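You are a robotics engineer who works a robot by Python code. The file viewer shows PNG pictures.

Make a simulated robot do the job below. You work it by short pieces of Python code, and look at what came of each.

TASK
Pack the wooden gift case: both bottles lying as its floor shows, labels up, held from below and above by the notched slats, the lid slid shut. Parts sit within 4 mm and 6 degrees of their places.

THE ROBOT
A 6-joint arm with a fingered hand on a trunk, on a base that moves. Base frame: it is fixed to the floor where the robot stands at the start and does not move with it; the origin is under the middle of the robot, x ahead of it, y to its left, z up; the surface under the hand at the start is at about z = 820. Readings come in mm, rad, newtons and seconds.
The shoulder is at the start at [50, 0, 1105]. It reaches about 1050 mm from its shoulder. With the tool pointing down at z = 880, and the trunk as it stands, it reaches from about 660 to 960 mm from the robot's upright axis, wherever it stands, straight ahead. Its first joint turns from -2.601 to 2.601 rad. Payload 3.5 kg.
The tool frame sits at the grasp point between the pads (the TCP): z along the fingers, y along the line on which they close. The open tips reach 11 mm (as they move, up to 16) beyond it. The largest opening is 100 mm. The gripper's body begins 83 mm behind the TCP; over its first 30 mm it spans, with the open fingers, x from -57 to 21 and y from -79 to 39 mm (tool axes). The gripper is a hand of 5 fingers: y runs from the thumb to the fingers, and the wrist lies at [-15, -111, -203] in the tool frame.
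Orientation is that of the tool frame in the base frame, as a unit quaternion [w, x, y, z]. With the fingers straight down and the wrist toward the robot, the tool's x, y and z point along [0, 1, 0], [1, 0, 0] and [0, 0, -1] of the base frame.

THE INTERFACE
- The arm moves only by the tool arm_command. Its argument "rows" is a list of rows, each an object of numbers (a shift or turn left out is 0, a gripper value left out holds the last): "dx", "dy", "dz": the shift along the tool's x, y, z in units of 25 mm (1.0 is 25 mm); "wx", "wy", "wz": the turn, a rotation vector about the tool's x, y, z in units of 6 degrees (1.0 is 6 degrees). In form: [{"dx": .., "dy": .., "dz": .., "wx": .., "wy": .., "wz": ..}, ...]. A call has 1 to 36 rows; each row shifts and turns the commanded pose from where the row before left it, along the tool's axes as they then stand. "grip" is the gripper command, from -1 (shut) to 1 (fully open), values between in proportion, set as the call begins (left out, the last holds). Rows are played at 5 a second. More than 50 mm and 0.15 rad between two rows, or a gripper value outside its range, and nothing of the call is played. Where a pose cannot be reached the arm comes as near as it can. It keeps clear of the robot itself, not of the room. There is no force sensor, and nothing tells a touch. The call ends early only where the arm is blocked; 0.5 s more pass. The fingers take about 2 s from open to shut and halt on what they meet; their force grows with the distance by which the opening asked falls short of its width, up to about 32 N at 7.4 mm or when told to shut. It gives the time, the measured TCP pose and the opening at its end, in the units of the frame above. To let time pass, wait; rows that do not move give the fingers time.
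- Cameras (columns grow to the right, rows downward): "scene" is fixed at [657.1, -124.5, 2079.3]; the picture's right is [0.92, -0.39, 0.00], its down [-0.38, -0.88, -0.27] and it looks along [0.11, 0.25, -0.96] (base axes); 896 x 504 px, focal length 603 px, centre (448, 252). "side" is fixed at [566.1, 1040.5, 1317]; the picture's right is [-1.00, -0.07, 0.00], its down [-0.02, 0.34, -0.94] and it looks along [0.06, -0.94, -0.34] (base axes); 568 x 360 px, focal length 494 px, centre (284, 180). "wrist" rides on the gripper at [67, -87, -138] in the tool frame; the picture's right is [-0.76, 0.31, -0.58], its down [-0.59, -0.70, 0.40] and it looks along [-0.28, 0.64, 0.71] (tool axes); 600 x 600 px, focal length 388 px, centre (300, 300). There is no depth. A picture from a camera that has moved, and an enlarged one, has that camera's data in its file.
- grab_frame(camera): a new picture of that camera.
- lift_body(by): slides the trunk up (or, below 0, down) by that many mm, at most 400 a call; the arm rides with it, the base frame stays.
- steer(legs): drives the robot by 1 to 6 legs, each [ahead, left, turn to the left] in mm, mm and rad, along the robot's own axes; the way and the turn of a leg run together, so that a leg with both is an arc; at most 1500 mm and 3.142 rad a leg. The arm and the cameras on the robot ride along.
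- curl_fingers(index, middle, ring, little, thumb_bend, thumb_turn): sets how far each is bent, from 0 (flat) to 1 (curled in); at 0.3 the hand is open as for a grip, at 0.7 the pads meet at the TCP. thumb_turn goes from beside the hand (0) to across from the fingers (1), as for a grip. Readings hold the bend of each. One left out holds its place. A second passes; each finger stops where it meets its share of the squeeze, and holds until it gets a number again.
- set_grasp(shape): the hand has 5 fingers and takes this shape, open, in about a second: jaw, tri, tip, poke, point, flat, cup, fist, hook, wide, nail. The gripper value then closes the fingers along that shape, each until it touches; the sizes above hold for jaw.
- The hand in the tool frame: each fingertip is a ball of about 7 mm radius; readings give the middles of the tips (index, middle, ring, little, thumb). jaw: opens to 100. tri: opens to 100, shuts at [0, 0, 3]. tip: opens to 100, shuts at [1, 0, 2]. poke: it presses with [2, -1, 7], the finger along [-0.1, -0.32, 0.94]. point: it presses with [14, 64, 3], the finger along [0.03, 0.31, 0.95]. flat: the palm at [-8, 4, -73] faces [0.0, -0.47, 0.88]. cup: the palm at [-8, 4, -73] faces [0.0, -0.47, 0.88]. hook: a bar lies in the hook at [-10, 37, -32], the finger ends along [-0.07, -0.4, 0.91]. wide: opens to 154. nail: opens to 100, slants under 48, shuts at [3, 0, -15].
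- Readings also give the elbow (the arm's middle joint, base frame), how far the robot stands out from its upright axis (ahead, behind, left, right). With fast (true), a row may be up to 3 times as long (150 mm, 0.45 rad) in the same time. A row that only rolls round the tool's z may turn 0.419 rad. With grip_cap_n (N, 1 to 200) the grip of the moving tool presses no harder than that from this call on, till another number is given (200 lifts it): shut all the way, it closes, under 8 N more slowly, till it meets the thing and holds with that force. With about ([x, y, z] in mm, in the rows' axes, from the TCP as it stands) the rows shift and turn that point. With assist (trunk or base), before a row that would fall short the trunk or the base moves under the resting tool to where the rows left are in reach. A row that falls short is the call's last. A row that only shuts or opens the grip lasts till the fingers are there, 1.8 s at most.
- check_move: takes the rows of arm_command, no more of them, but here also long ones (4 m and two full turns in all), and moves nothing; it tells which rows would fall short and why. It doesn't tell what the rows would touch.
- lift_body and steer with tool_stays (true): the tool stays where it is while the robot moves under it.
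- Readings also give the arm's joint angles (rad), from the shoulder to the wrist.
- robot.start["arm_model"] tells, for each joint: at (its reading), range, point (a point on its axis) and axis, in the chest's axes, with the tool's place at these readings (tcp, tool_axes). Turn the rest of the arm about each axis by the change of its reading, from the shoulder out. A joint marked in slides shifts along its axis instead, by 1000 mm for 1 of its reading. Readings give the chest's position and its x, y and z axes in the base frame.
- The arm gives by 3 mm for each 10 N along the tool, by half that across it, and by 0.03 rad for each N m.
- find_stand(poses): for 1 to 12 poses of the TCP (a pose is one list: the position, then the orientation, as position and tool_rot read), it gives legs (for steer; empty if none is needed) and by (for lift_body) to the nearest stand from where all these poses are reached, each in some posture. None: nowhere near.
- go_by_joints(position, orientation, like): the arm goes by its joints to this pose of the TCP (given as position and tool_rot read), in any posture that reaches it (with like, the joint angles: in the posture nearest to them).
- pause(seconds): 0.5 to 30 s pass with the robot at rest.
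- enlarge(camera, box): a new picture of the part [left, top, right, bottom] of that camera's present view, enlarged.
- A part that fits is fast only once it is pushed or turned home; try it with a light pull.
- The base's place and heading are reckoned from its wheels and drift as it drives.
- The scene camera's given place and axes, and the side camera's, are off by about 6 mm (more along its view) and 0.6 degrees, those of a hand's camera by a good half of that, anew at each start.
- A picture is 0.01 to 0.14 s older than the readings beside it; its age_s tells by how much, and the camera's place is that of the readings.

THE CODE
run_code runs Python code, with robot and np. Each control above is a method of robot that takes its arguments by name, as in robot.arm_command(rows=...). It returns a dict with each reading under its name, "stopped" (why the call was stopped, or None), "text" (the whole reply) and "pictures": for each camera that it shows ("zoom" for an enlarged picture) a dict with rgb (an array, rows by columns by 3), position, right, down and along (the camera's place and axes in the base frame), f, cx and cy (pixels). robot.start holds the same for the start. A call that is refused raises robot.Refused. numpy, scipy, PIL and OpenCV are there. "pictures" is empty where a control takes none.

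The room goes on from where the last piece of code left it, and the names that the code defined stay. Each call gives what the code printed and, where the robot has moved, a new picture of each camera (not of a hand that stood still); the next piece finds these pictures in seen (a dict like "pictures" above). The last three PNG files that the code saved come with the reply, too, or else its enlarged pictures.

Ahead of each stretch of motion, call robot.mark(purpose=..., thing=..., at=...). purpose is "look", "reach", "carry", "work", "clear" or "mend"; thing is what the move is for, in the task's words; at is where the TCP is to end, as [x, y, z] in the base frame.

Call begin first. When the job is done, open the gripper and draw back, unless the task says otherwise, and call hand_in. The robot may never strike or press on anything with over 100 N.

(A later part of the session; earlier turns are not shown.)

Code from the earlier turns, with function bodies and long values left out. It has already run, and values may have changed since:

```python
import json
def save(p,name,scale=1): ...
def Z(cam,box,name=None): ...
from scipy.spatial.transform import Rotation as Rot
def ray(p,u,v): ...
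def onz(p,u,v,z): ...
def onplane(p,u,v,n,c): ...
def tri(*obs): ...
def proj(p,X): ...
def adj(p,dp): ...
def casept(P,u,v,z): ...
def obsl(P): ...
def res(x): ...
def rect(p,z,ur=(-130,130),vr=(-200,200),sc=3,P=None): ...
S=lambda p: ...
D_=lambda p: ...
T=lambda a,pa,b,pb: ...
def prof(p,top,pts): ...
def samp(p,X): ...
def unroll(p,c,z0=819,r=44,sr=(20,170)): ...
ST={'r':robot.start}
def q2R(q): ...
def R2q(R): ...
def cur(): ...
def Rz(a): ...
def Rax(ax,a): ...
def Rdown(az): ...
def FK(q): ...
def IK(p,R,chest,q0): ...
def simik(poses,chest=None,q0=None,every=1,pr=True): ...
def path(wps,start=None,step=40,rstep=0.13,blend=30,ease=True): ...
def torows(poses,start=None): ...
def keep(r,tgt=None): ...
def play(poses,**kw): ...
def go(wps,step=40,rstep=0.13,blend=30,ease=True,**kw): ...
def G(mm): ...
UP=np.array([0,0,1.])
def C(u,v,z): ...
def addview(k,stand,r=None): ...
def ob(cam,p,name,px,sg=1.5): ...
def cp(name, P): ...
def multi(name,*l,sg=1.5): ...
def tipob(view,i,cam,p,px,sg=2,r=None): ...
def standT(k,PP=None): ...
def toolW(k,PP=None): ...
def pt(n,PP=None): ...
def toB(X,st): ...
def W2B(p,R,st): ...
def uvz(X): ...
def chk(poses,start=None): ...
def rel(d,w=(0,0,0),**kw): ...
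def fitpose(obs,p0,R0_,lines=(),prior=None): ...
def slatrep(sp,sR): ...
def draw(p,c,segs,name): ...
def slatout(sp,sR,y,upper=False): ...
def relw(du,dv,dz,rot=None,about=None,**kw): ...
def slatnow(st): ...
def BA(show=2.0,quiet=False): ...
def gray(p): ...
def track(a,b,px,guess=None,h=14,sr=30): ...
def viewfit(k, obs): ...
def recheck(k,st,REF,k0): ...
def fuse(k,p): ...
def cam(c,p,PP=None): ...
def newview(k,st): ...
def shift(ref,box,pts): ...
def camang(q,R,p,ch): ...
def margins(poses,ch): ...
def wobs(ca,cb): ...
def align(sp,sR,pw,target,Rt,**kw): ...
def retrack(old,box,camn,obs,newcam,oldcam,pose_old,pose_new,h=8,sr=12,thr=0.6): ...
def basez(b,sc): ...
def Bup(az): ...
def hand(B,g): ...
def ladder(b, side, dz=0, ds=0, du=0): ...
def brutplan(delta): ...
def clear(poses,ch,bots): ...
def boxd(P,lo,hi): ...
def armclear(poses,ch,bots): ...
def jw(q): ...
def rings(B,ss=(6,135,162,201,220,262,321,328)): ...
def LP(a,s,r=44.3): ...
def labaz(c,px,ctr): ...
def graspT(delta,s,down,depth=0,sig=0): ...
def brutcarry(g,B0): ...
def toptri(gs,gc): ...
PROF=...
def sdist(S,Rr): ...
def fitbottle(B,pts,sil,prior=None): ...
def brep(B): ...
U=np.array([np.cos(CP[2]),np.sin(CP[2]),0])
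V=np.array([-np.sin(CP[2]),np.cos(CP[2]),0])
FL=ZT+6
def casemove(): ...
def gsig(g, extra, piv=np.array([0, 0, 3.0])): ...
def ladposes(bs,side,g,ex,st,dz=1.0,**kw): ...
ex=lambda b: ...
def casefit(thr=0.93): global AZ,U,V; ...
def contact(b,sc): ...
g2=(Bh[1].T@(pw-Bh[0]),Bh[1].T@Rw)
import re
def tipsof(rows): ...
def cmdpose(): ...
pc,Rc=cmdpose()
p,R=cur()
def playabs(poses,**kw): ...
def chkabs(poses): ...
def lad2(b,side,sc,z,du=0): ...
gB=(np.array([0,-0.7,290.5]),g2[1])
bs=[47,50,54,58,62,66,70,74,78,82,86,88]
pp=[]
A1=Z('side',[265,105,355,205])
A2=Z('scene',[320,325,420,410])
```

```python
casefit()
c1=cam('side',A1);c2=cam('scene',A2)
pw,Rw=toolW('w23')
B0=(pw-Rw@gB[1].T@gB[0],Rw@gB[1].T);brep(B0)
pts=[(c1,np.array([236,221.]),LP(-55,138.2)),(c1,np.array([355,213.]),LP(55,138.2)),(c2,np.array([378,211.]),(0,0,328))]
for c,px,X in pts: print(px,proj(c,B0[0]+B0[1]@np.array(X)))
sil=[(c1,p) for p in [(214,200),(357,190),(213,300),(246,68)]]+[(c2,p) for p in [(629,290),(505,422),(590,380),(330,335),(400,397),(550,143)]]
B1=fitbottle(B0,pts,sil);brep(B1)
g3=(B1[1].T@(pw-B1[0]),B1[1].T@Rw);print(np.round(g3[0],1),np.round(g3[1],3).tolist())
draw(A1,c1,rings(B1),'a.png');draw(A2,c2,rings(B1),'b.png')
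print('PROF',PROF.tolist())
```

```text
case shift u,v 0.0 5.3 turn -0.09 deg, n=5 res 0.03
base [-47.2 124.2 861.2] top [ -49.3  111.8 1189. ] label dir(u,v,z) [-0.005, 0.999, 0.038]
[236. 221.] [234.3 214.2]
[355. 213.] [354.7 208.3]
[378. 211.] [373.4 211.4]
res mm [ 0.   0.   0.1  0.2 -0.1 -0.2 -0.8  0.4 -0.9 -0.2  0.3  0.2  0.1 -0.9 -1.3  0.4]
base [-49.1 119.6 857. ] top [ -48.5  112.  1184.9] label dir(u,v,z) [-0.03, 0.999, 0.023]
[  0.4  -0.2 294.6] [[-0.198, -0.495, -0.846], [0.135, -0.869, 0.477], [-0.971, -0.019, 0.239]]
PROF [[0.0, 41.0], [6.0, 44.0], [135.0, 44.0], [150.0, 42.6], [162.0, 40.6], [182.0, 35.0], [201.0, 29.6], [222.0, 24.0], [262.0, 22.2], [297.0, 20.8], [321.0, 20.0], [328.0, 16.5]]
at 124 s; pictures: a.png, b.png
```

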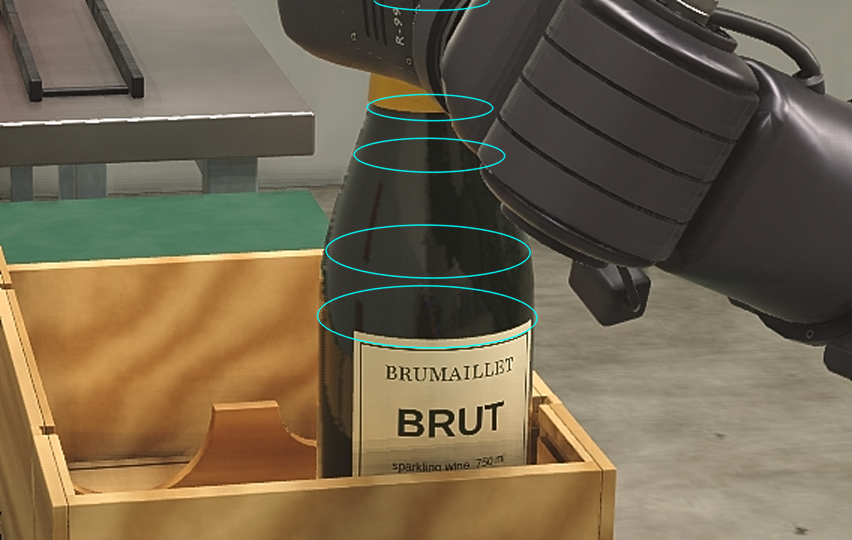

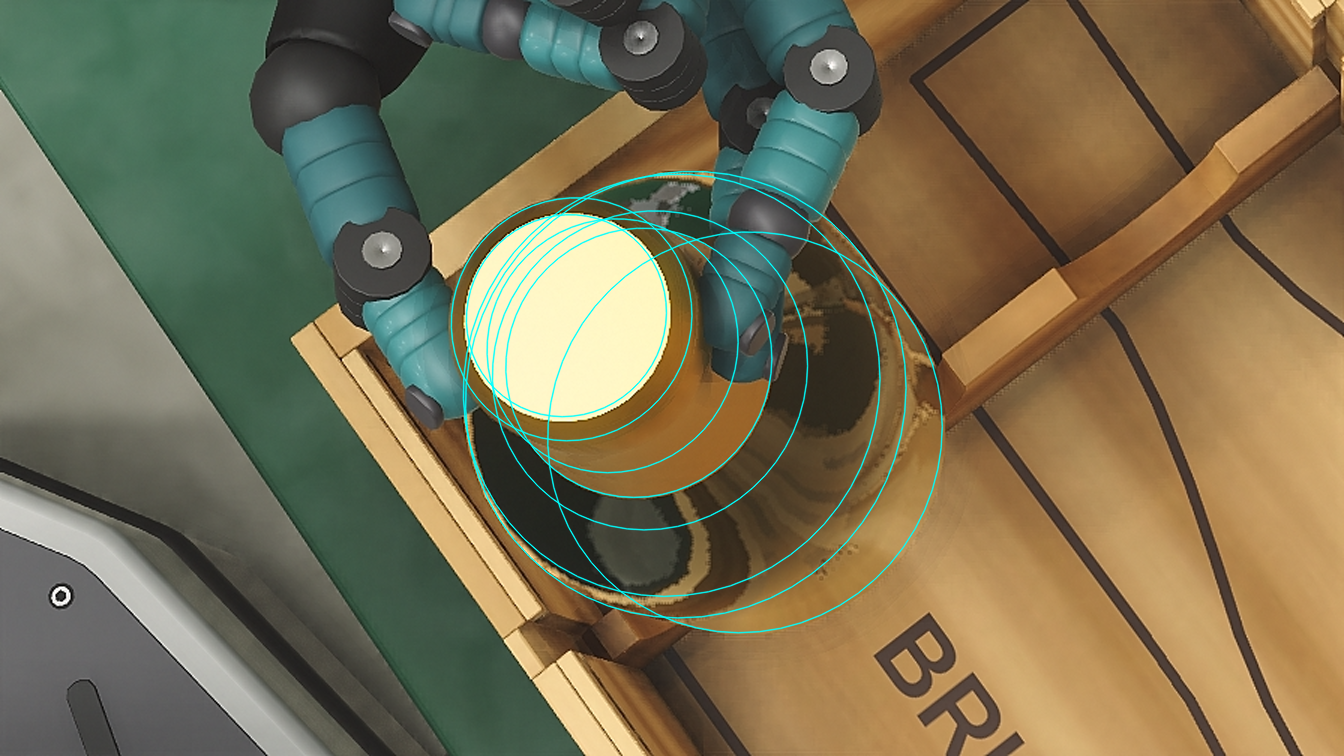

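```python
def scof(b,off=-9):
    br=np.radians(b);return max(41*np.sin(br),44*np.sin(br)-6*np.cos(br))+np.interp(b,[5,40],[0,off])
print('now',contact(88.7,42.7))
for b in [90,88,85,80,75,70,65,60,55,50,45,40,35,30,25,20,15,10,5,2,0]:
    sc=scof(b);z,w,sl,inp=contact(b,sc);B=lad2(b,-1,sc,z);p,R=hand(B,g3)
    print(b,'sc %.1f z %.1f w %.1f slope %.0f inp %.2f'%(sc,z,w,sl,inp),'tcp',uvz(p),'marg',np.round(margins([W2B(p,R,3)],ST['r']['chest position'])[0],0))
cp=cmdpose();print(cp[0],cur()[0], np.degrees(Rot.from_matrix(cur()[1]@cp[1].T).as_rotvec()))
print(W2B(pw,Rw,3)[0])
```

```text
now (np.float64(29.70637065738954), np.float64(41.077538765876874), np.float64(25.631412168351773), np.float64(0.40598943666269405))
90 sc 35.0 z 23.5 w 34.0 slope 46 inp 0.77 tcp [ -48.8  127.7 1145.4] marg [529.  97.  49.  23.]
88 sc 34.8 z 23.8 w 33.6 slope 33 inp 0.72 tcp [ -48.8  117.6 1145.6] marg [530.  97.  49.  24.]
85 sc 34.3 z 24.6 w 33.2 slope 31 inp 0.72 tcp [ -48.8  102.7 1145.4] marg [531.  97.  49.  26.]
80 sc 33.3 z 25.9 w 32.3 slope 28 inp 0.73 tcp [ -48.8   78.2 1143.4] marg [533.  96.  48.  28.]
75 sc 31.9 z 27.1 w 30.9 slope 34 inp 0.78 tcp [ -48.8   54.5 1139.1] marg [535.  96.  48.  30.]
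70 sc 30.3 z 28.0 w 28.5 slope 31 inp 0.81 tcp [ -48.8   31.6 1132.3] marg [537.  96.  48.  31.]
65 sc 28.3 z 28.9 w 24.7 slope 30 inp 0.86 tcp [ -48.8    9.8 1123.4] marg [540.  96.  48.  32.]
60 sc 26.5 z 29.9 w 18.6 slope 26 inp 0.92 tcp [ -48.8  -11.2 1112.6] marg [543.  95.  48.  33.]
55 sc 24.6 z 31.2 w 5.0 slope 26 inp 0.99 tcp [ -48.8  -30.9 1100. ] marg [546.  95.  47.  34.]
50 sc 22.4 z 32.2 w 15.0 slope 24 inp 0.95 tcp [ -48.8  -49.2 1085.4] marg [549.  96.  47.  34.]
45 sc 20.0 z 31.7 w 5.4 slope 45 inp 1.00 tcp [ -48.8  -65.7 1067.6] marg [550.  96.  47.  34.]
40 sc 17.4 z 31.4 w 0.0 slope 0 inp 1.00 tcp [ -48.8  -80.5 1048.4] marg [552.  96.  46.  33.]
35 sc 15.8 z 33.6 w 0.0 slope 0 inp 1.00 tcp [ -48.8  -94.6 1030.2] marg [556.  96.  46.  32.]
30 sc 14.1 z 35.5 w 0.0 slope 0 inp 1.00 tcp [ -48.8 -106.7 1010.5] marg [559.  96.  46.  31.]
25 sc 12.2 z 37.3 w 0.0 slope 0 inp 1.00 tcp [ -48.8 -116.7  989.5] marg [562.  96.  45.  30.]
20 sc 10.2 z 39.3 w 0.0 slope 0 inp 1.00 tcp [ -48.8 -124.5  967.7] marg [565.  97.  45.  29.]
15 sc 8.0 z 40.9 w 0.0 slope 0 inp 1.00 tcp [ -48.8 -130.2  944.9] marg [567.  97.  44.  27.]
10 sc 5.8 z 42.9 w 20.0 slope 8 inp 0.89 tcp [ -48.8 -133.6  921.8] marg [570.  97.  44.  25.]
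5 sc 3.6 z 46.9 w 0.0 slope 7 inp 1.00 tcp [ -48.8 -134.7  900.3] marg [572.  98.  43.  23.]
2 sc 1.4 z 49.6 w 0.0 slope 1 inp 1.00 tcp [ -48.8 -133.5  887.6] marg [573.  98.  43.  22.]
0 sc 0.0 z 51.5 w 0.0 slope 0 inp 1.00 tcp [ -48.8 -132.3  879.3] marg [574.  99.  43.  21.]
[ 579.2   11.5 1151.1] [ 579.2   11.4 1152.1] [ 0.3 -0.2  0.3]
[ 579.4   11.8 1151.5]
at 124 s; pictures: scene, wrist, side
```

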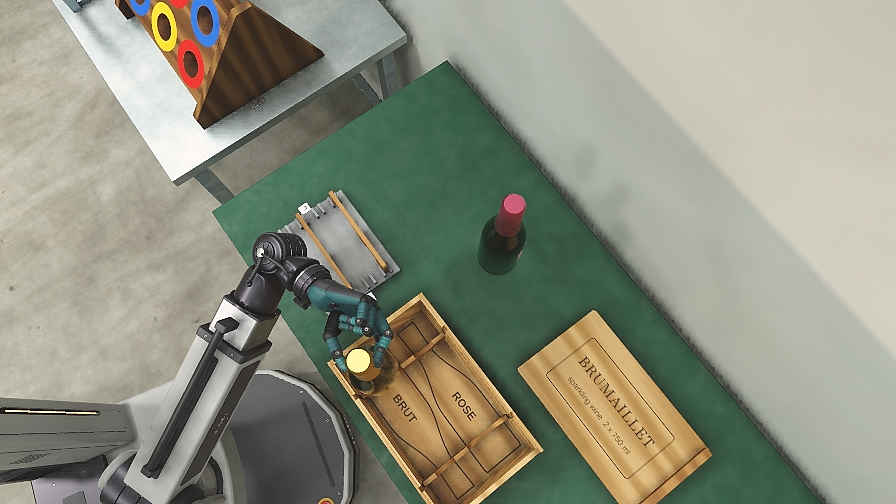

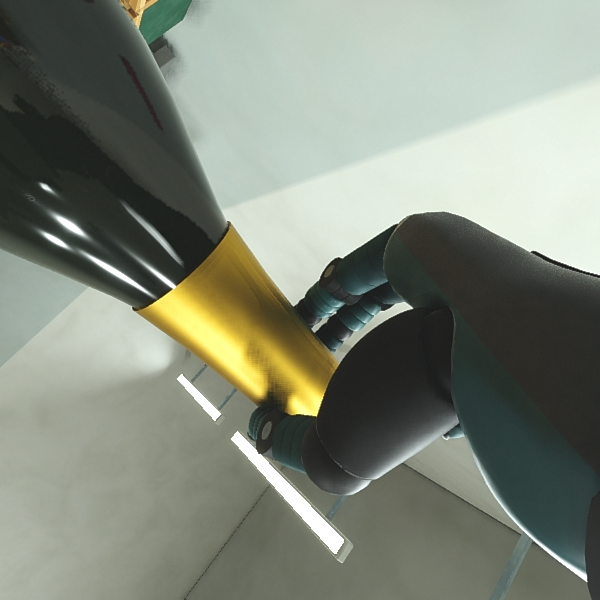

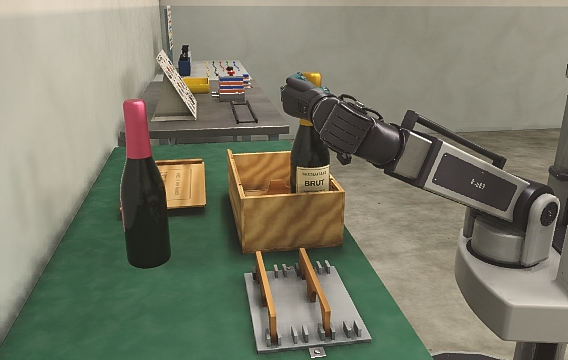

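```python
def ladpose(b,g,side=-1,push=None,extra=None,dsc=0):
    sc=scof(b)+dsc
    z=np.mean([basez(min(90,max(0,b+d)),scof(b+d)+dsc) for d in(-2,0,2)]) if 3<b<87 else basez(b,sc)
    pu=np.interp(b,[0,8,20,55,80,87],[0,0.5,1.0,1.5,1.5,0]) if push is None else push
    ex=np.interp(b,[10,60],[4.5,0]) if extra is None else extra
    return hand(lad2(b,side,sc+0.3,z-pu),gsig(g,ex))
bs=list(np.arange(86,-0.1,-2.5))+[0]
PS=[W2B(*hand(lad2(88.7,-1,39,29.7),g3),3),W2B(*hand(lad2(88.5,-1,35.6,28),g3),3),W2B(*hand(lad2(88,-1,35.2,25),g3),3)]+[W2B(*ladpose(b,g3),3) for b in bs]
print(np.round(margins(PS,ST['r']['chest position'])[::3],0))
print(chkabs(PS))
e=ladpose(0,g3);print(uvz(e[0]),'tool z (u,v,z)',e[1][:,2]@U,e[1][:,2]@V,e[1][2,2]);print('sigma now',np.degrees(np.arcsin(g3[1][2,2])))
for nm,P in [('lf PIP',[-49,-5,-35]),('lf MCP',[-57,15,-75]),('index out',[17,24,4]),('mid',[-18,24,4]),('thumb',[2,-33,3])]:
    print(nm,uvz(e[0]+e[1]@np.array(P)))
print(np.round(armclear([ladpose(b,g3) for b in (80,60,40,20,10,0)],np.array(ST['r']['chest position'])-[1.1,1,0],[np.array([902.7,152,1150])]),0))
```

```text
[[531.  96.  49.  25.]
 [530.  97.  49.  25.]
 [532.  96.  49.  28.]
 [536.  96.  48.  31.]
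 [540.  95.  48.  32.]
 [543.  95.  47.  33.]
 [546.  95.  47.  33.]
 [548.  95.  47.  33.]
 [551.  95.  46.  32.]
 [554.  95.  46.  30.]
 [557.  95.  45.  28.]
 [559.  95.  45.  25.]
 [563.  96.  44.  22.]]
check: every row is in reach
fingertips at the last pose, as now bent (base frame): [[656.0, -216.0, 863.0], [663.0, -231.0, 867.0], [655.0, -228.0, 941.0], [663.0, -232.0, 949.0], [617.0, -232.0, 890.0]]
True
[ -48.8 -132.3  879.2] tool z (u,v,z) -0.4649507559477937 -0.3142906906565718 -0.8276727350288838
sigma now 13.818898845332274
lf PIP [ -28.5 -168.   923.6]
lf MCP [   8.9 -162.6  948.9]
index out [ -32.8 -117.   859.5]
mid [ -26.7 -150.2  868.8]
thumb [ -79.2 -132.   892.5]
[[ 94. 176. 198. 120. 262.]
 [119. 202. 229. 135. 285.]
 [115. 197. 245.  74. 313.]
 [ 92. 180. 268.   0. 323.]
 [ 74. 166. 279.   0. 335.]
 [ 58. 151. 289.   0. 338.]]
at 124 s; pictures: scene, wrist, side
```

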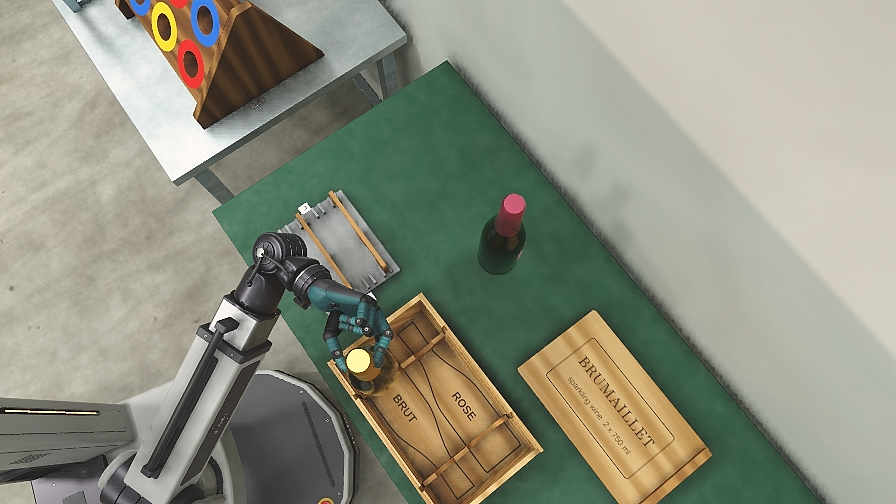

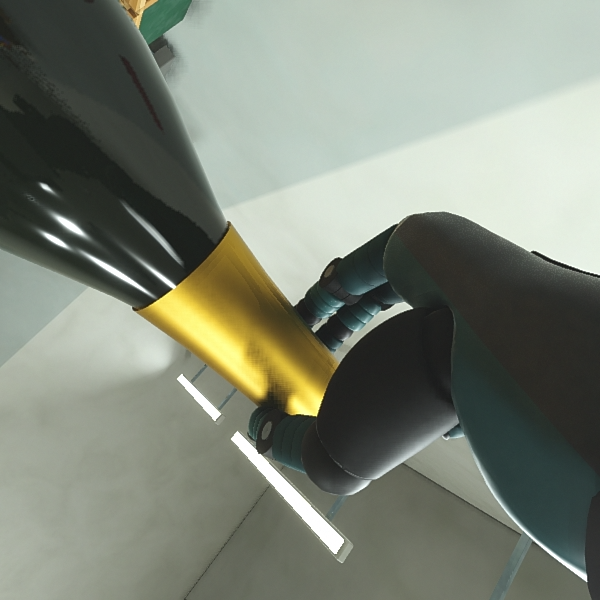

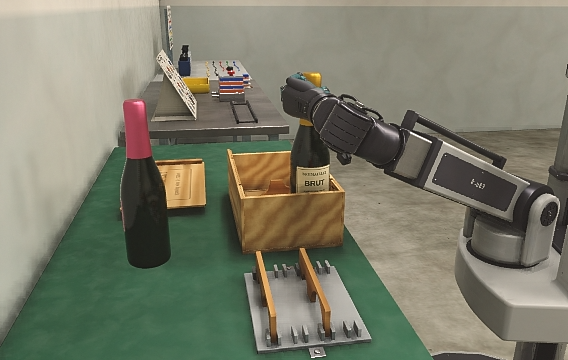

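```python
i60=3+bs.index(61.0)
robot.mark(purpose='carry',thing='Brut bottle',at=[float(x) for x in PS[-1][0]])
r=playabs(PS[:i60+1])
casefit()
newview('w24',3)
A1=Z('side',[250,90,370,210]);A2=Z('scene',[320,325,440,445])
```

```text
t=127.5 pos [ 608.8 -109.6 1121.2] gap 30.1 stopped None err [-0.3 -4.6  7.8] roterr(deg) [-0.47, -0.98, 0.09]
  q [-0.29, 2.155, 0.0, 0.061, -1.253, -1.648, -0.665] chest [72.6, -32.5, 903.1]
case shift u,v 0.0 5.5 turn -0.11 deg, n=5 res 0.08
at 127 s; pictures: scene, wrist, side, 320_zoom.png, 322_zoom.png, 323_zoom.png
```

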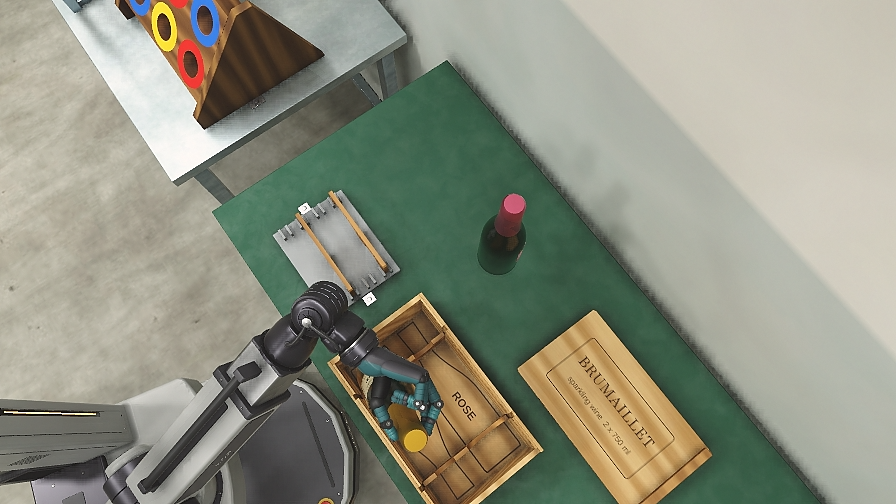

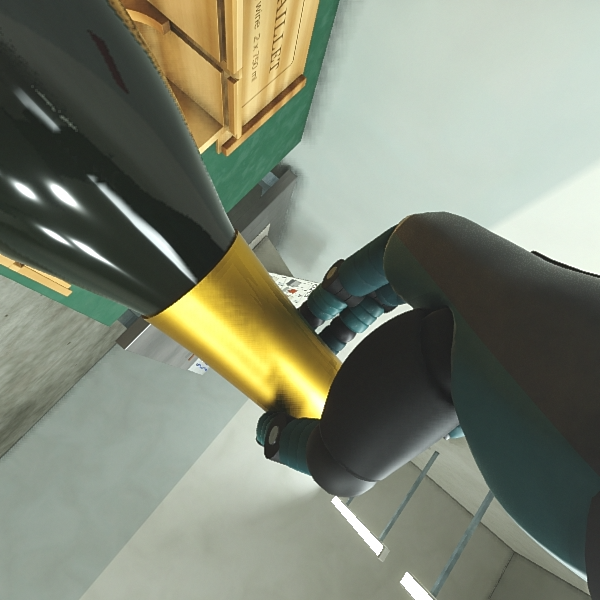

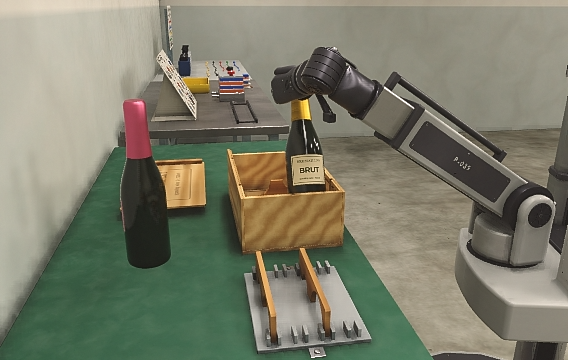

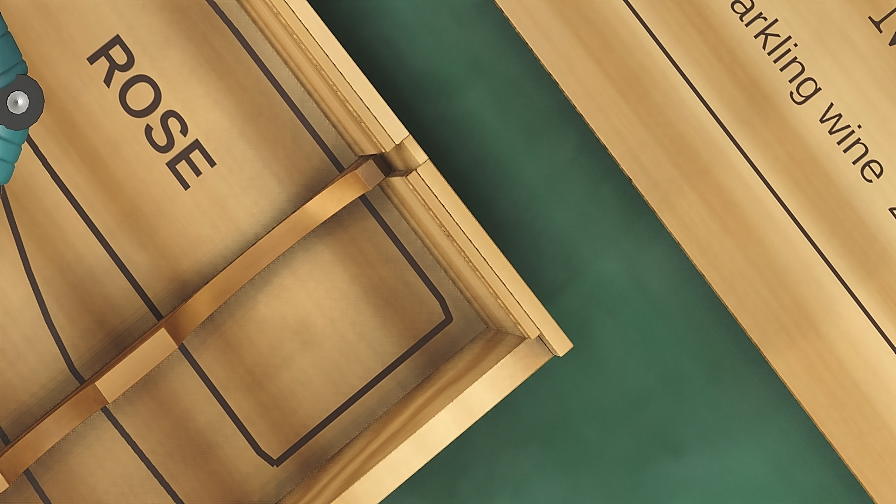

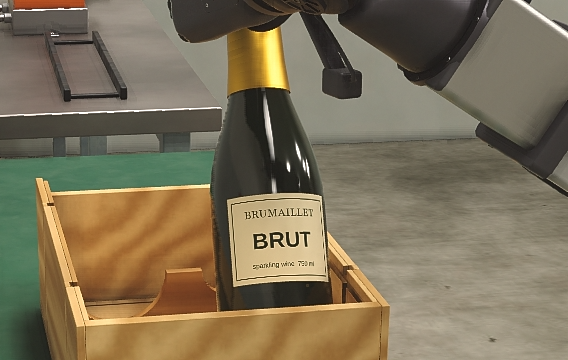

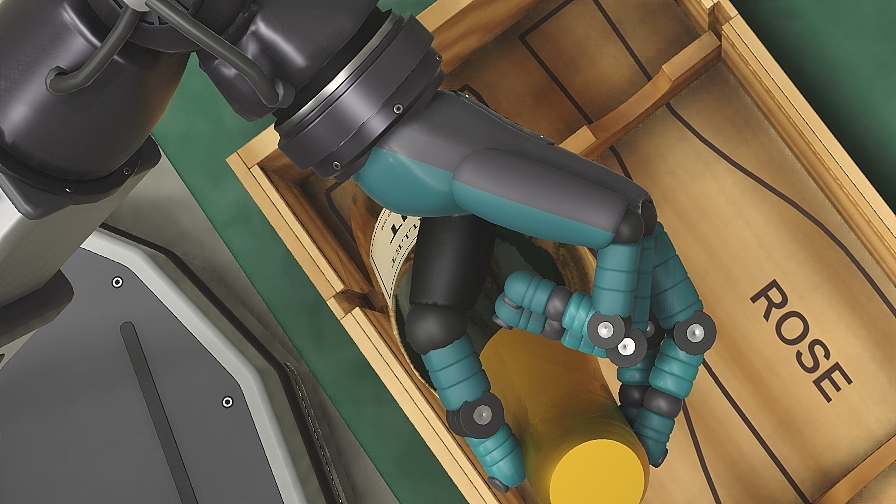

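```python
c1=cam('side',A1);c2=cam('scene',A2)
pw,Rw=toolW('w24')
B0=(pw-Rw@g3[1].T@g3[0],Rw@g3[1].T);brep(B0)
pts=[(c1,np.array([227,199.]),LP(-55,138.2)),(c1,np.array([322,196.]),LP(55,138.2)),(c1,np.array([233,287.]),LP(-55,73.5)),(c1,np.array([329,281.]),LP(55,73.5)),(c2,np.array([597,482.]),(0,0,328))]
for c,px,X in pts: print(px,proj(c,B0[0]+B0[1]@np.array(X)))
sil=[(c1,p) for p in [(211,190),(216,290),(227,90),(290,86),(320,180),(332,295)]]
B1=fitbottle(B0,pts,sil);brep(B1)
g4=(B1[1].T@(pw-B1[0]),B1[1].T@Rw);print(np.round(g4[0],1),np.round(g4[1],3).tolist())
b=np.degrees(np.arcsin(B1[1][2,2]));sc=162.3-uvz(B1[0])[1];print('beta',b,'sc',sc,'z',B1[0][2]-FL,'model',contact(b,sc),'wall sc',scof(b))
draw(A1,c1,rings(B1),'a.png');draw(A2,c2,rings(B1),'b.png')
```

```text
base [-47.1 127.  860.9] top [ -51.3  -28.4 1149.7] label dir(u,v,z) [-0.01, 0.881, 0.474]
[227. 199.] [227.  205.6]
[322. 196.] [322.2 202. ]
[233. 287.] [233.4 292.2]
[329. 281.] [329.4 287.7]
[597. 482.] [594.7 482.4]
res mm [-0.1  0.6 -0.3 -0.2  0.4 -0.4 -0.2  0.2 -0.4  0.2 -0.5 -0.3  0.1  0.9 -0.6 -0.6]
base [-49.  117.  862.5] top [ -50.6  -28.7 1156.4] label dir(u,v,z) [-0.015, 0.896, 0.444]
[ -1.2   0.3 288.5] [[-0.165, -0.499, -0.851], [0.127, -0.866, 0.484], [-0.978, -0.028, 0.207]]
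beta 63.6244302019131 sc 45.282376715525515 z 35.17221071222957 model (np.float64(39.16508362641357), np.float64(42.500736356719), np.float64(26.955724594760024), np.float64(0.30923588215542597)) wall sc 27.754136378630278
at 127 s; pictures: a.png, b.png
```

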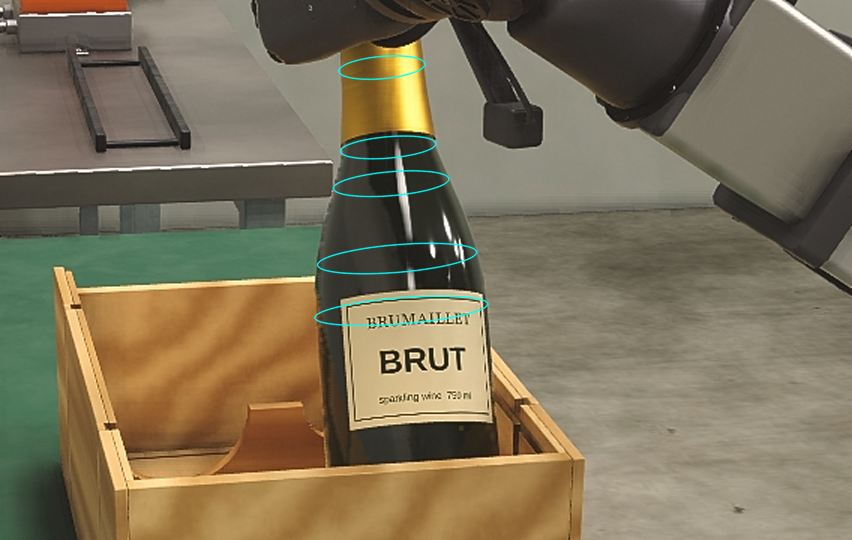

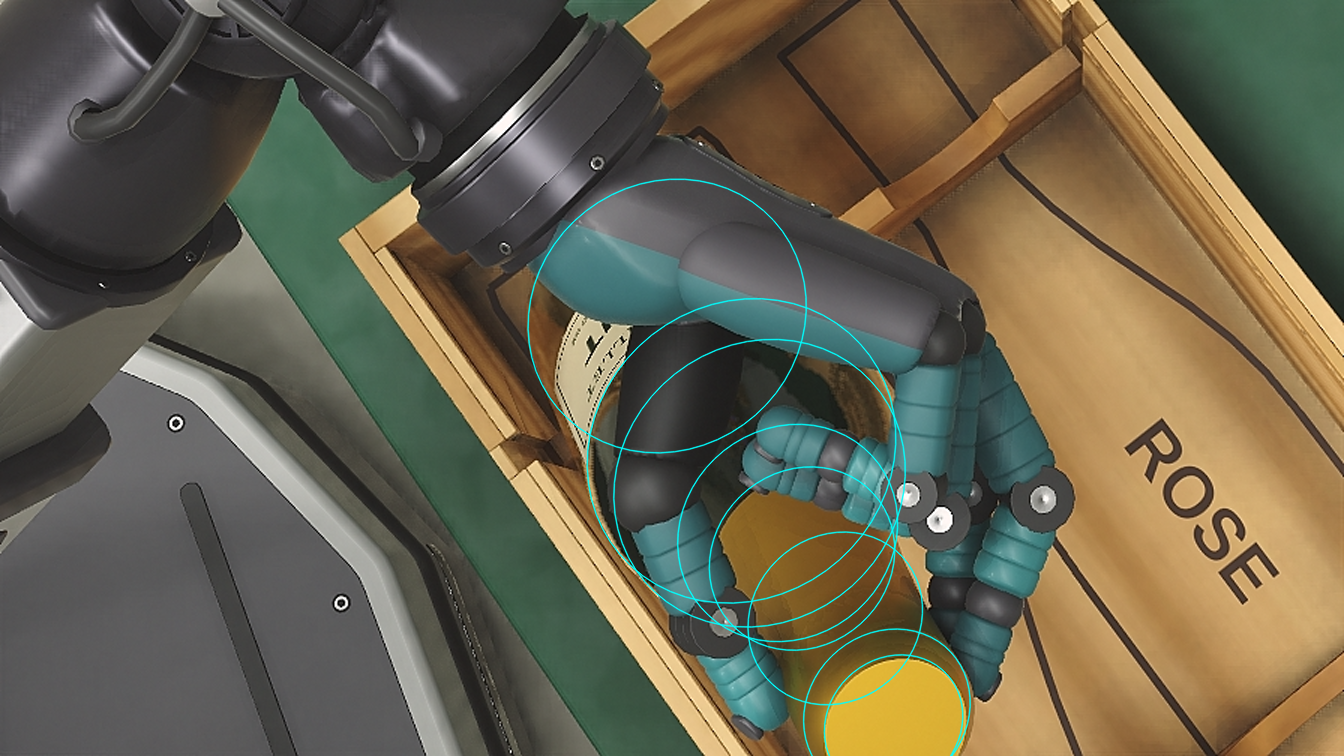

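```python
piv=B1[0]+B1[1]@np.array([-14,0,3.])
def arc(a,up=0):
    Q=Rax(U,-a) if (Rax(U,-5)@B1[1])[2,2]>B1[1][2,2] else Rax(U,a)
    return piv+Q@(B1[0]-piv)+UP*up,Q@B1[1]
BS=[arc(0.5),arc(3),arc(6.5),arc(10),arc(13.5),arc(17,0.5),arc(20,1.5),arc(22.5,4),arc(24,8),arc(24.8,12)]
for B in BS: print(np.round(np.degrees(np.arcsin(B[1][2,2])),1),162.3-uvz(B[0])[1],B[0][2]-FL)
BS+=[lad2(88.5,-1,39.5,43),lad2(88.5,-1,36.5,42)]
PS=[W2B(*hand(B,g4),3) for B in BS]
print([np.round(p[0],0).tolist() for p in PS],cmdpose()[0])
if chkabs(PS):
    robot.mark(purpose='mend',thing='Brut bottle',at=[float(x) for x in PS[-1][0]])
    r=playabs(PS)
    casefit();newview('w25',3)
    A1=Z('side',[265,105,355,205]);A2=Z('scene',[320,325,420,410])
```

```text
64.1 45.25210047796972 35.05100029234393
66.6 45.116646075227365 34.44123961277239
70.1 44.97195819225195 33.57888546715526
73.6 44.880185642495974 32.70930680190759
77.1 44.841670774568684 31.835747496026556
80.6 44.856557264454906 31.46146627790415
83.6 44.911783531380365 31.713980189192853
86.1 44.98764088853633 33.59397886424324
87.6 45.04611318579798 37.223774317204175
88.4 45.0812555051364 41.026993525673106
[[608.0, -108.0, 1121.0], [605.0, -97.0, 1126.0], [601.0, -81.0, 1132.0], [597.0, -64.0, 1137.0], [592.0, -48.0, 1140.0], [588.0, -31.0, 1143.0], [584.0, -17.0, 1146.0], [581.0, -5.0, 1149.0], [579.0, 3.0, 1153.0], [578.0, 6.0, 1157.0], [578.0, 13.0, 1159.0], [577.0, 16.0, 1158.0]] [ 609.6 -104.9 1113.6]
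check: every row is in reach
fingertips at the last pose, as now bent (base frame): [[600.0, 4.0, 1150.0], [601.0, 7.0, 1169.0], [575.0, 76.0, 1171.0], [580.0, 85.0, 1178.0], [553.0, 19.0, 1161.0]]
t=130.4 pos [ 577.3   14.8 1157.4] gap 29.2 stopped None err [-0.2 -0.7 -0.3] roterr(deg) [-0.2, 0.18, 0.19]
  q [-0.585, 2.028, 0.0, 0.056, -1.773, -1.695, -0.632] chest [73.0, -31.4, 902.3]
case shift u,v 0.0 5.4 turn -0.09 deg, n=5 res 0.06
at 130 s; pictures: scene, wrist, side, 338_zoom.png, 340_zoom.png, 341_zoom.png
```

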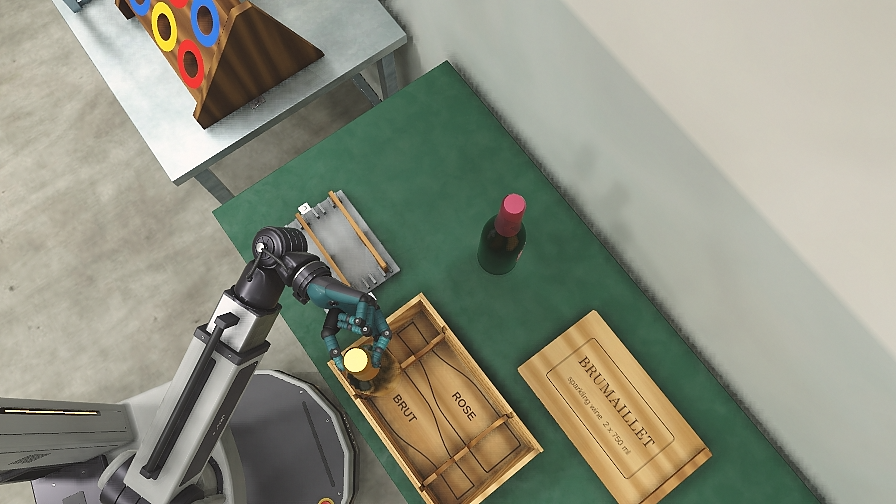

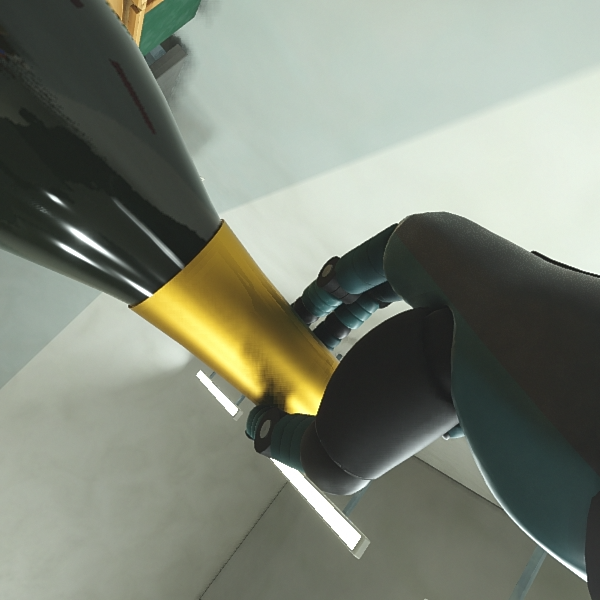

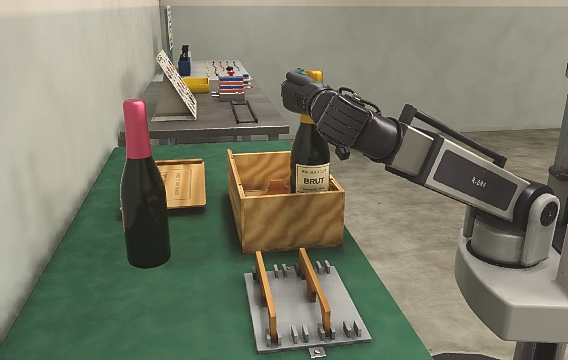

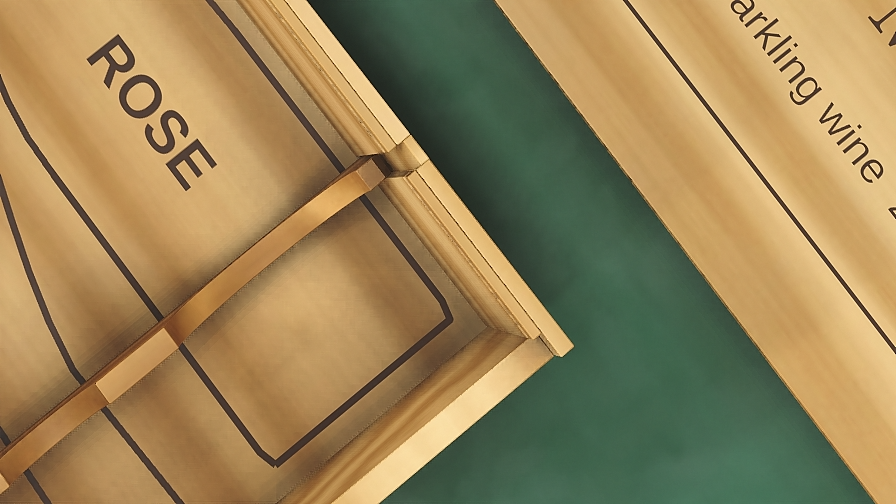

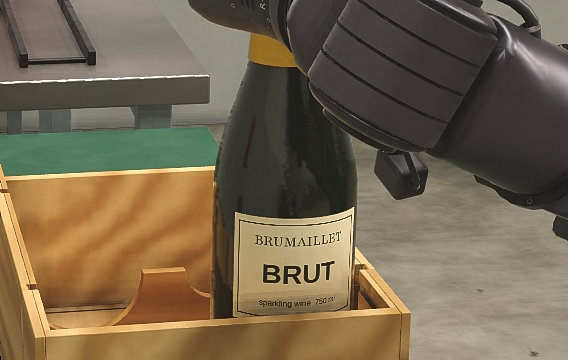

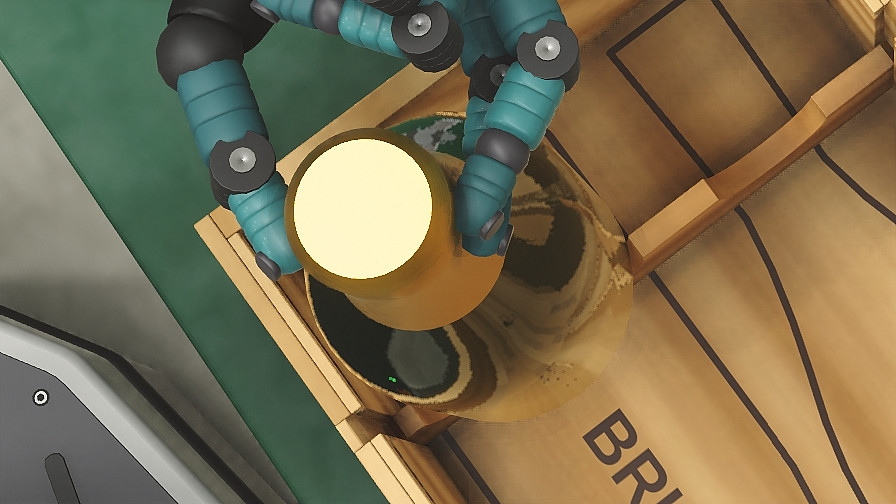

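```python
c1=cam('side',A1);c2=cam('scene',A2)
pw,Rw=toolW('w25')
B0=(pw-Rw@g4[1].T@g4[0],Rw@g4[1].T);brep(B0)
pts=[(c1,np.array([234,212.]),LP(-55,138.2)),(c1,np.array([355,206.]),LP(55,138.2)),(c2,np.array([363,209.]),(0,0,328))]
for c,px,X in pts: print(px,proj(c,B0[0]+B0[1]@np.array(X)))
sil=[(c1,p) for p in [(215,200),(357,190),(213,300),(248,62)]]+[(c2,p) for p in [(633,290),(505,422),(595,380),(325,335),(400,397),(550,143)]]
B1=fitbottle(B0,pts,sil);brep(B1)
g5=(B1[1].T@(pw-B1[0]),B1[1].T@Rw);print(np.round(g5[0],1),np.round(g5[1],3).tolist())
b=np.degrees(np.arctan2(B1[1][2,2],-B1[1][:,2]@V));sc=162.3-uvz(B1[0])[1];print('beta',b,'sc',sc,'z',B1[0][2]-FL,'model',contact(b,sc),'wall sc',scof(b))
draw(A1,c1,rings(B1),'a.png');draw(A2,c2,rings(B1),'b.png')
```

```text
base [-50.6 123.1 868.5] top [ -49.6  115.4 1196.4] label dir(u,v,z) [-0.002, 1.0, 0.023]
[234. 212.] [238.3 203.5]
[355. 206.] [359.  196.7]
[363. 209.] [359.3 197.1]
res mm [ 0.2 -0.1 -0.1  0.4 -0.  -0.2 -1.8 -0.3 -1.6 -0.5  0.2  0.1  0.3 -0.4 -1.5  0.4]
base [-47.7 118.1 862.1] top [ -50.8  113.8 1190. ] label dir(u,v,z) [0.007, 1.0, 0.013]
[  1.   -0.5 294.9] [[-0.157, -0.492, -0.857], [0.138, -0.87, 0.474], [-0.978, -0.044, 0.204]]
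beta 89.2377212608343 sc 44.172563918004045 z 34.7401615452178 model (np.float64(30.91569564335026), np.float64(41.60281732636994), np.float64(44.177256627986175), np.float64(0.45096463009098947)) wall sc 34.91628268798589
at 130 s; pictures: a.png, b.png
```

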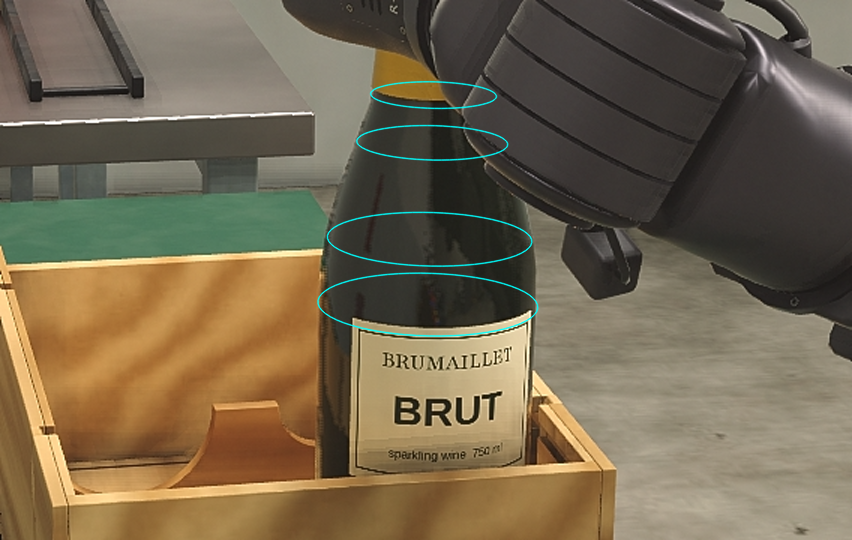

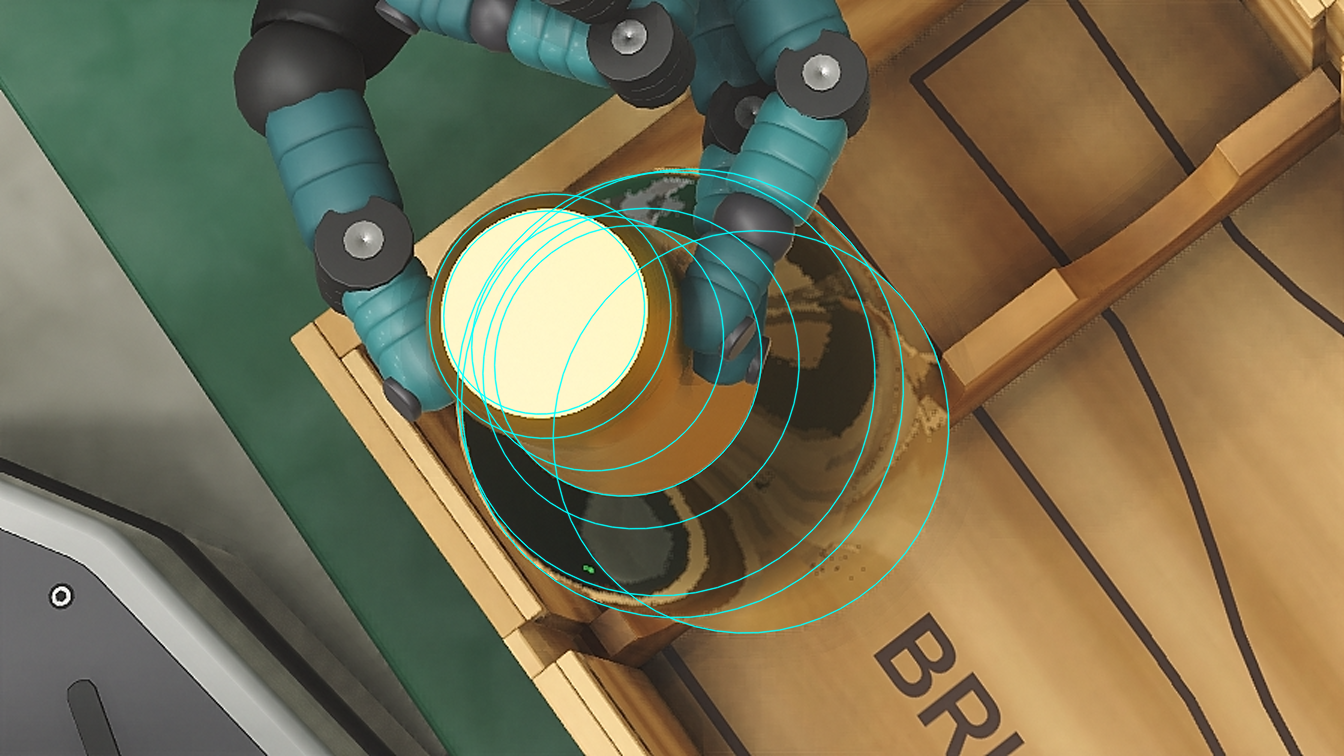

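```python
cp=cmdpose();Rs,ts=standT(3);Vb=Rs.T@V;Ub=Rs.T@U
print(uvz(pw))
Q=Rax(Ub,1.0)
if (Q@(-UP))@Vb<0: sg=-1
else: sg=1
PS=[(cp[0]+Vb*a+UP*h+Ub*du,Rax(Ub,sg*r_)@cp[1]) for a,h,r_,du in [(2.5,1,.4,0),(6,2,1.0,0),(9.5,2,1.6,0),(11.5,1,2,0),(12,-2,2,0),(12,-6,2,0),(12,-10,2,0),(12,-12,2,0)]]
if chkabs(PS):
    robot.mark(purpose='carry',thing='Brut bottle',at=[float(x) for x in PS[-1][0]])
    r=playabs(PS)
    casefit();newview('w26',3)
    A1=Z('side',[265,105,355,205]);A2=Z('scene',[320,325,420,410])
```

```text
[ -50.   115.2 1156.9]
check: every row is in reach
fingertips at the last pose, as now bent (base frame): [[597.0, 15.0, 1135.0], [597.0, 18.0, 1153.0], [572.0, 87.0, 1161.0], [577.0, 96.0, 1168.0], [549.0, 30.0, 1144.0]]
t=132.2 pos [ 573.8   25.9 1145.8] gap 29.1 stopped None err [-0.6 -0.6  0.7] roterr(deg) [0.02, 0.21, 0.08]
  q [-0.611, 2.019, 0.0, 0.059, -1.749, -1.737, -0.614] chest [73.0, -31.4, 902.3]
case shift u,v 0.0 5.6 turn -0.11 deg, n=5 res 0.06
at 132 s; pictures: scene, wrist, side, 356_zoom.png, 358_zoom.png, 359_zoom.png
```

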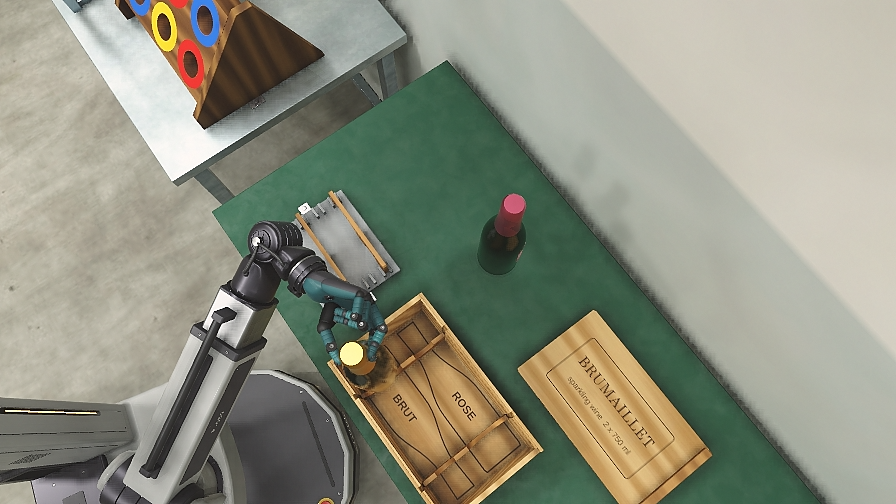

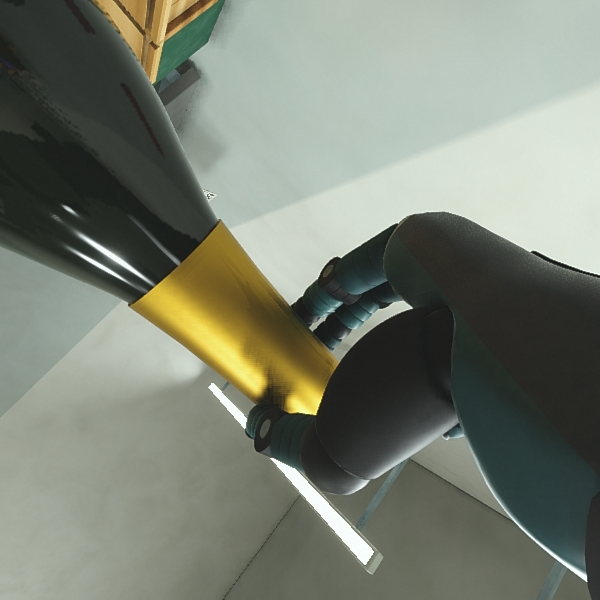

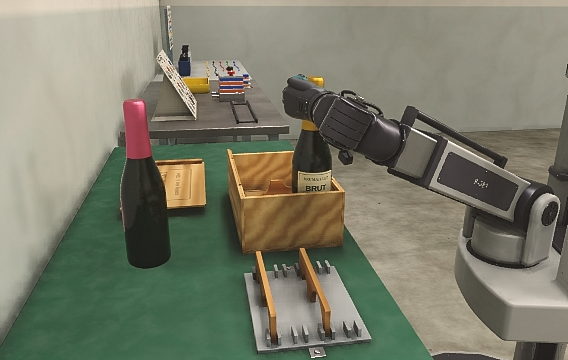

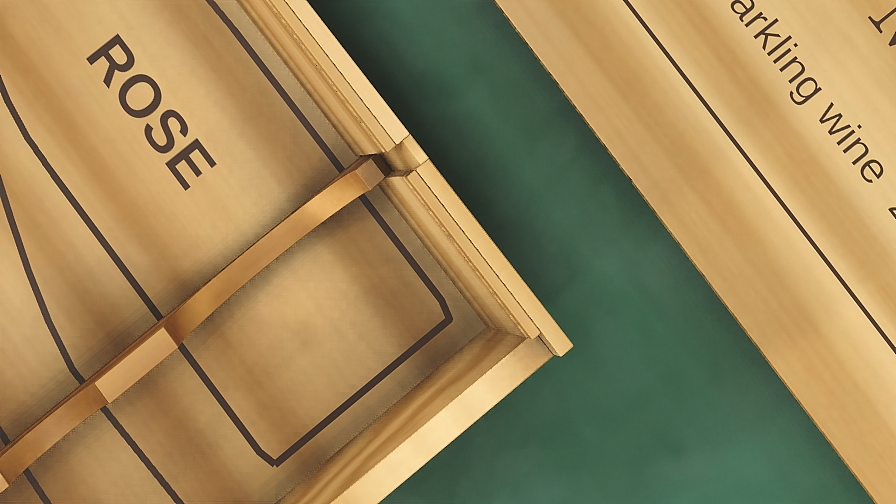

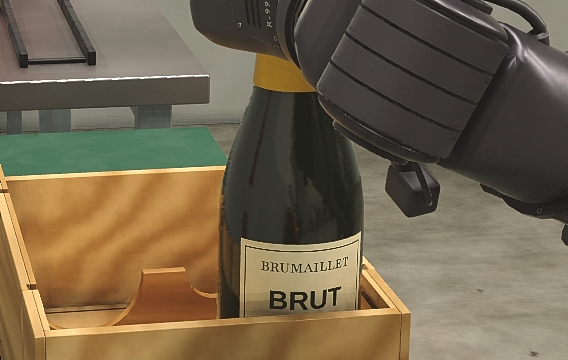

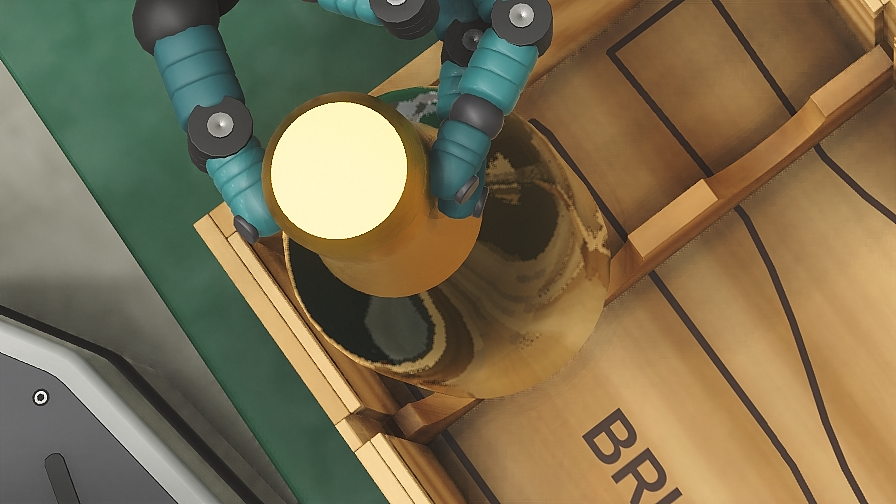

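```python
c1=cam('side',A1);c2=cam('scene',A2)
pw,Rw=toolW('w26')
B0=(pw-Rw@g5[1].T@g5[0],Rw@g5[1].T);brep(B0)
pts=[(c1,np.array([240,238.]),LP(-55,138.2)),(c1,np.array([361,231.]),LP(55,138.2)),(c2,np.array([339,171.]),(0,0,328))]
for c,px,X in pts: print(px,proj(c,B0[0]+B0[1]@np.array(X)))
sil=[(c1,p) for p in [(220,220),(363,210),(218,300),(253,86)]]+[(c2,p) for p in [(610,270),(490,398),(571,362),(298,300),(378,366),(527,117)]]
B1=fitbottle(B0,pts,sil);brep(B1)
g6=(B1[1].T@(pw-B1[0]),B1[1].T@Rw);print(np.round(g6[0],1),np.round(g6[1],3).tolist())
b=np.degrees(np.arctan2(B1[1][2,2],-B1[1][:,2]@V));sc=162.3-uvz(B1[0])[1];print('beta',b,'sc',sc,'z',B1[0][2]-FL,'model',contact(b,sc),'wall sc',scof(b))
draw(A2,c2,rings(B1),'b.png')
```

```text
base [-47.4 142.6 850.5] top [ -51.1  125.3 1178. ] label dir(u,v,z) [0.007, 0.999, 0.053]
[240. 238.] [240.7 239.6]
[361. 231.] [362.7 234.3]
[339. 171.] [342.2 175.9]
res mm [ 0.1 -0.2  0.2  0.4 -0.  -0.2 -1.1 -0.5 -0.8 -0.2 -0.1 -0.1  0.8  0.4 -2.   0.6]
base [-49.6 129.4 850.4] top [ -50.8  126.9 1178.4] label dir(u,v,z) [0.009, 1.0, 0.008]
[  0.9  -0.5 294.5] [[-0.112, -0.488, -0.865], [0.131, -0.871, 0.474], [-0.985, -0.06, 0.162]]
beta 89.55803206964492 sc 32.916093622987376 z 23.10832343612492 model (np.float64(21.75852127068176), np.float64(32.308440897875606), np.float64(33.67110268954152), np.float64(0.7472673701767722)) wall sc 34.95240863391625
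at 132 s; pictures: b.png
```

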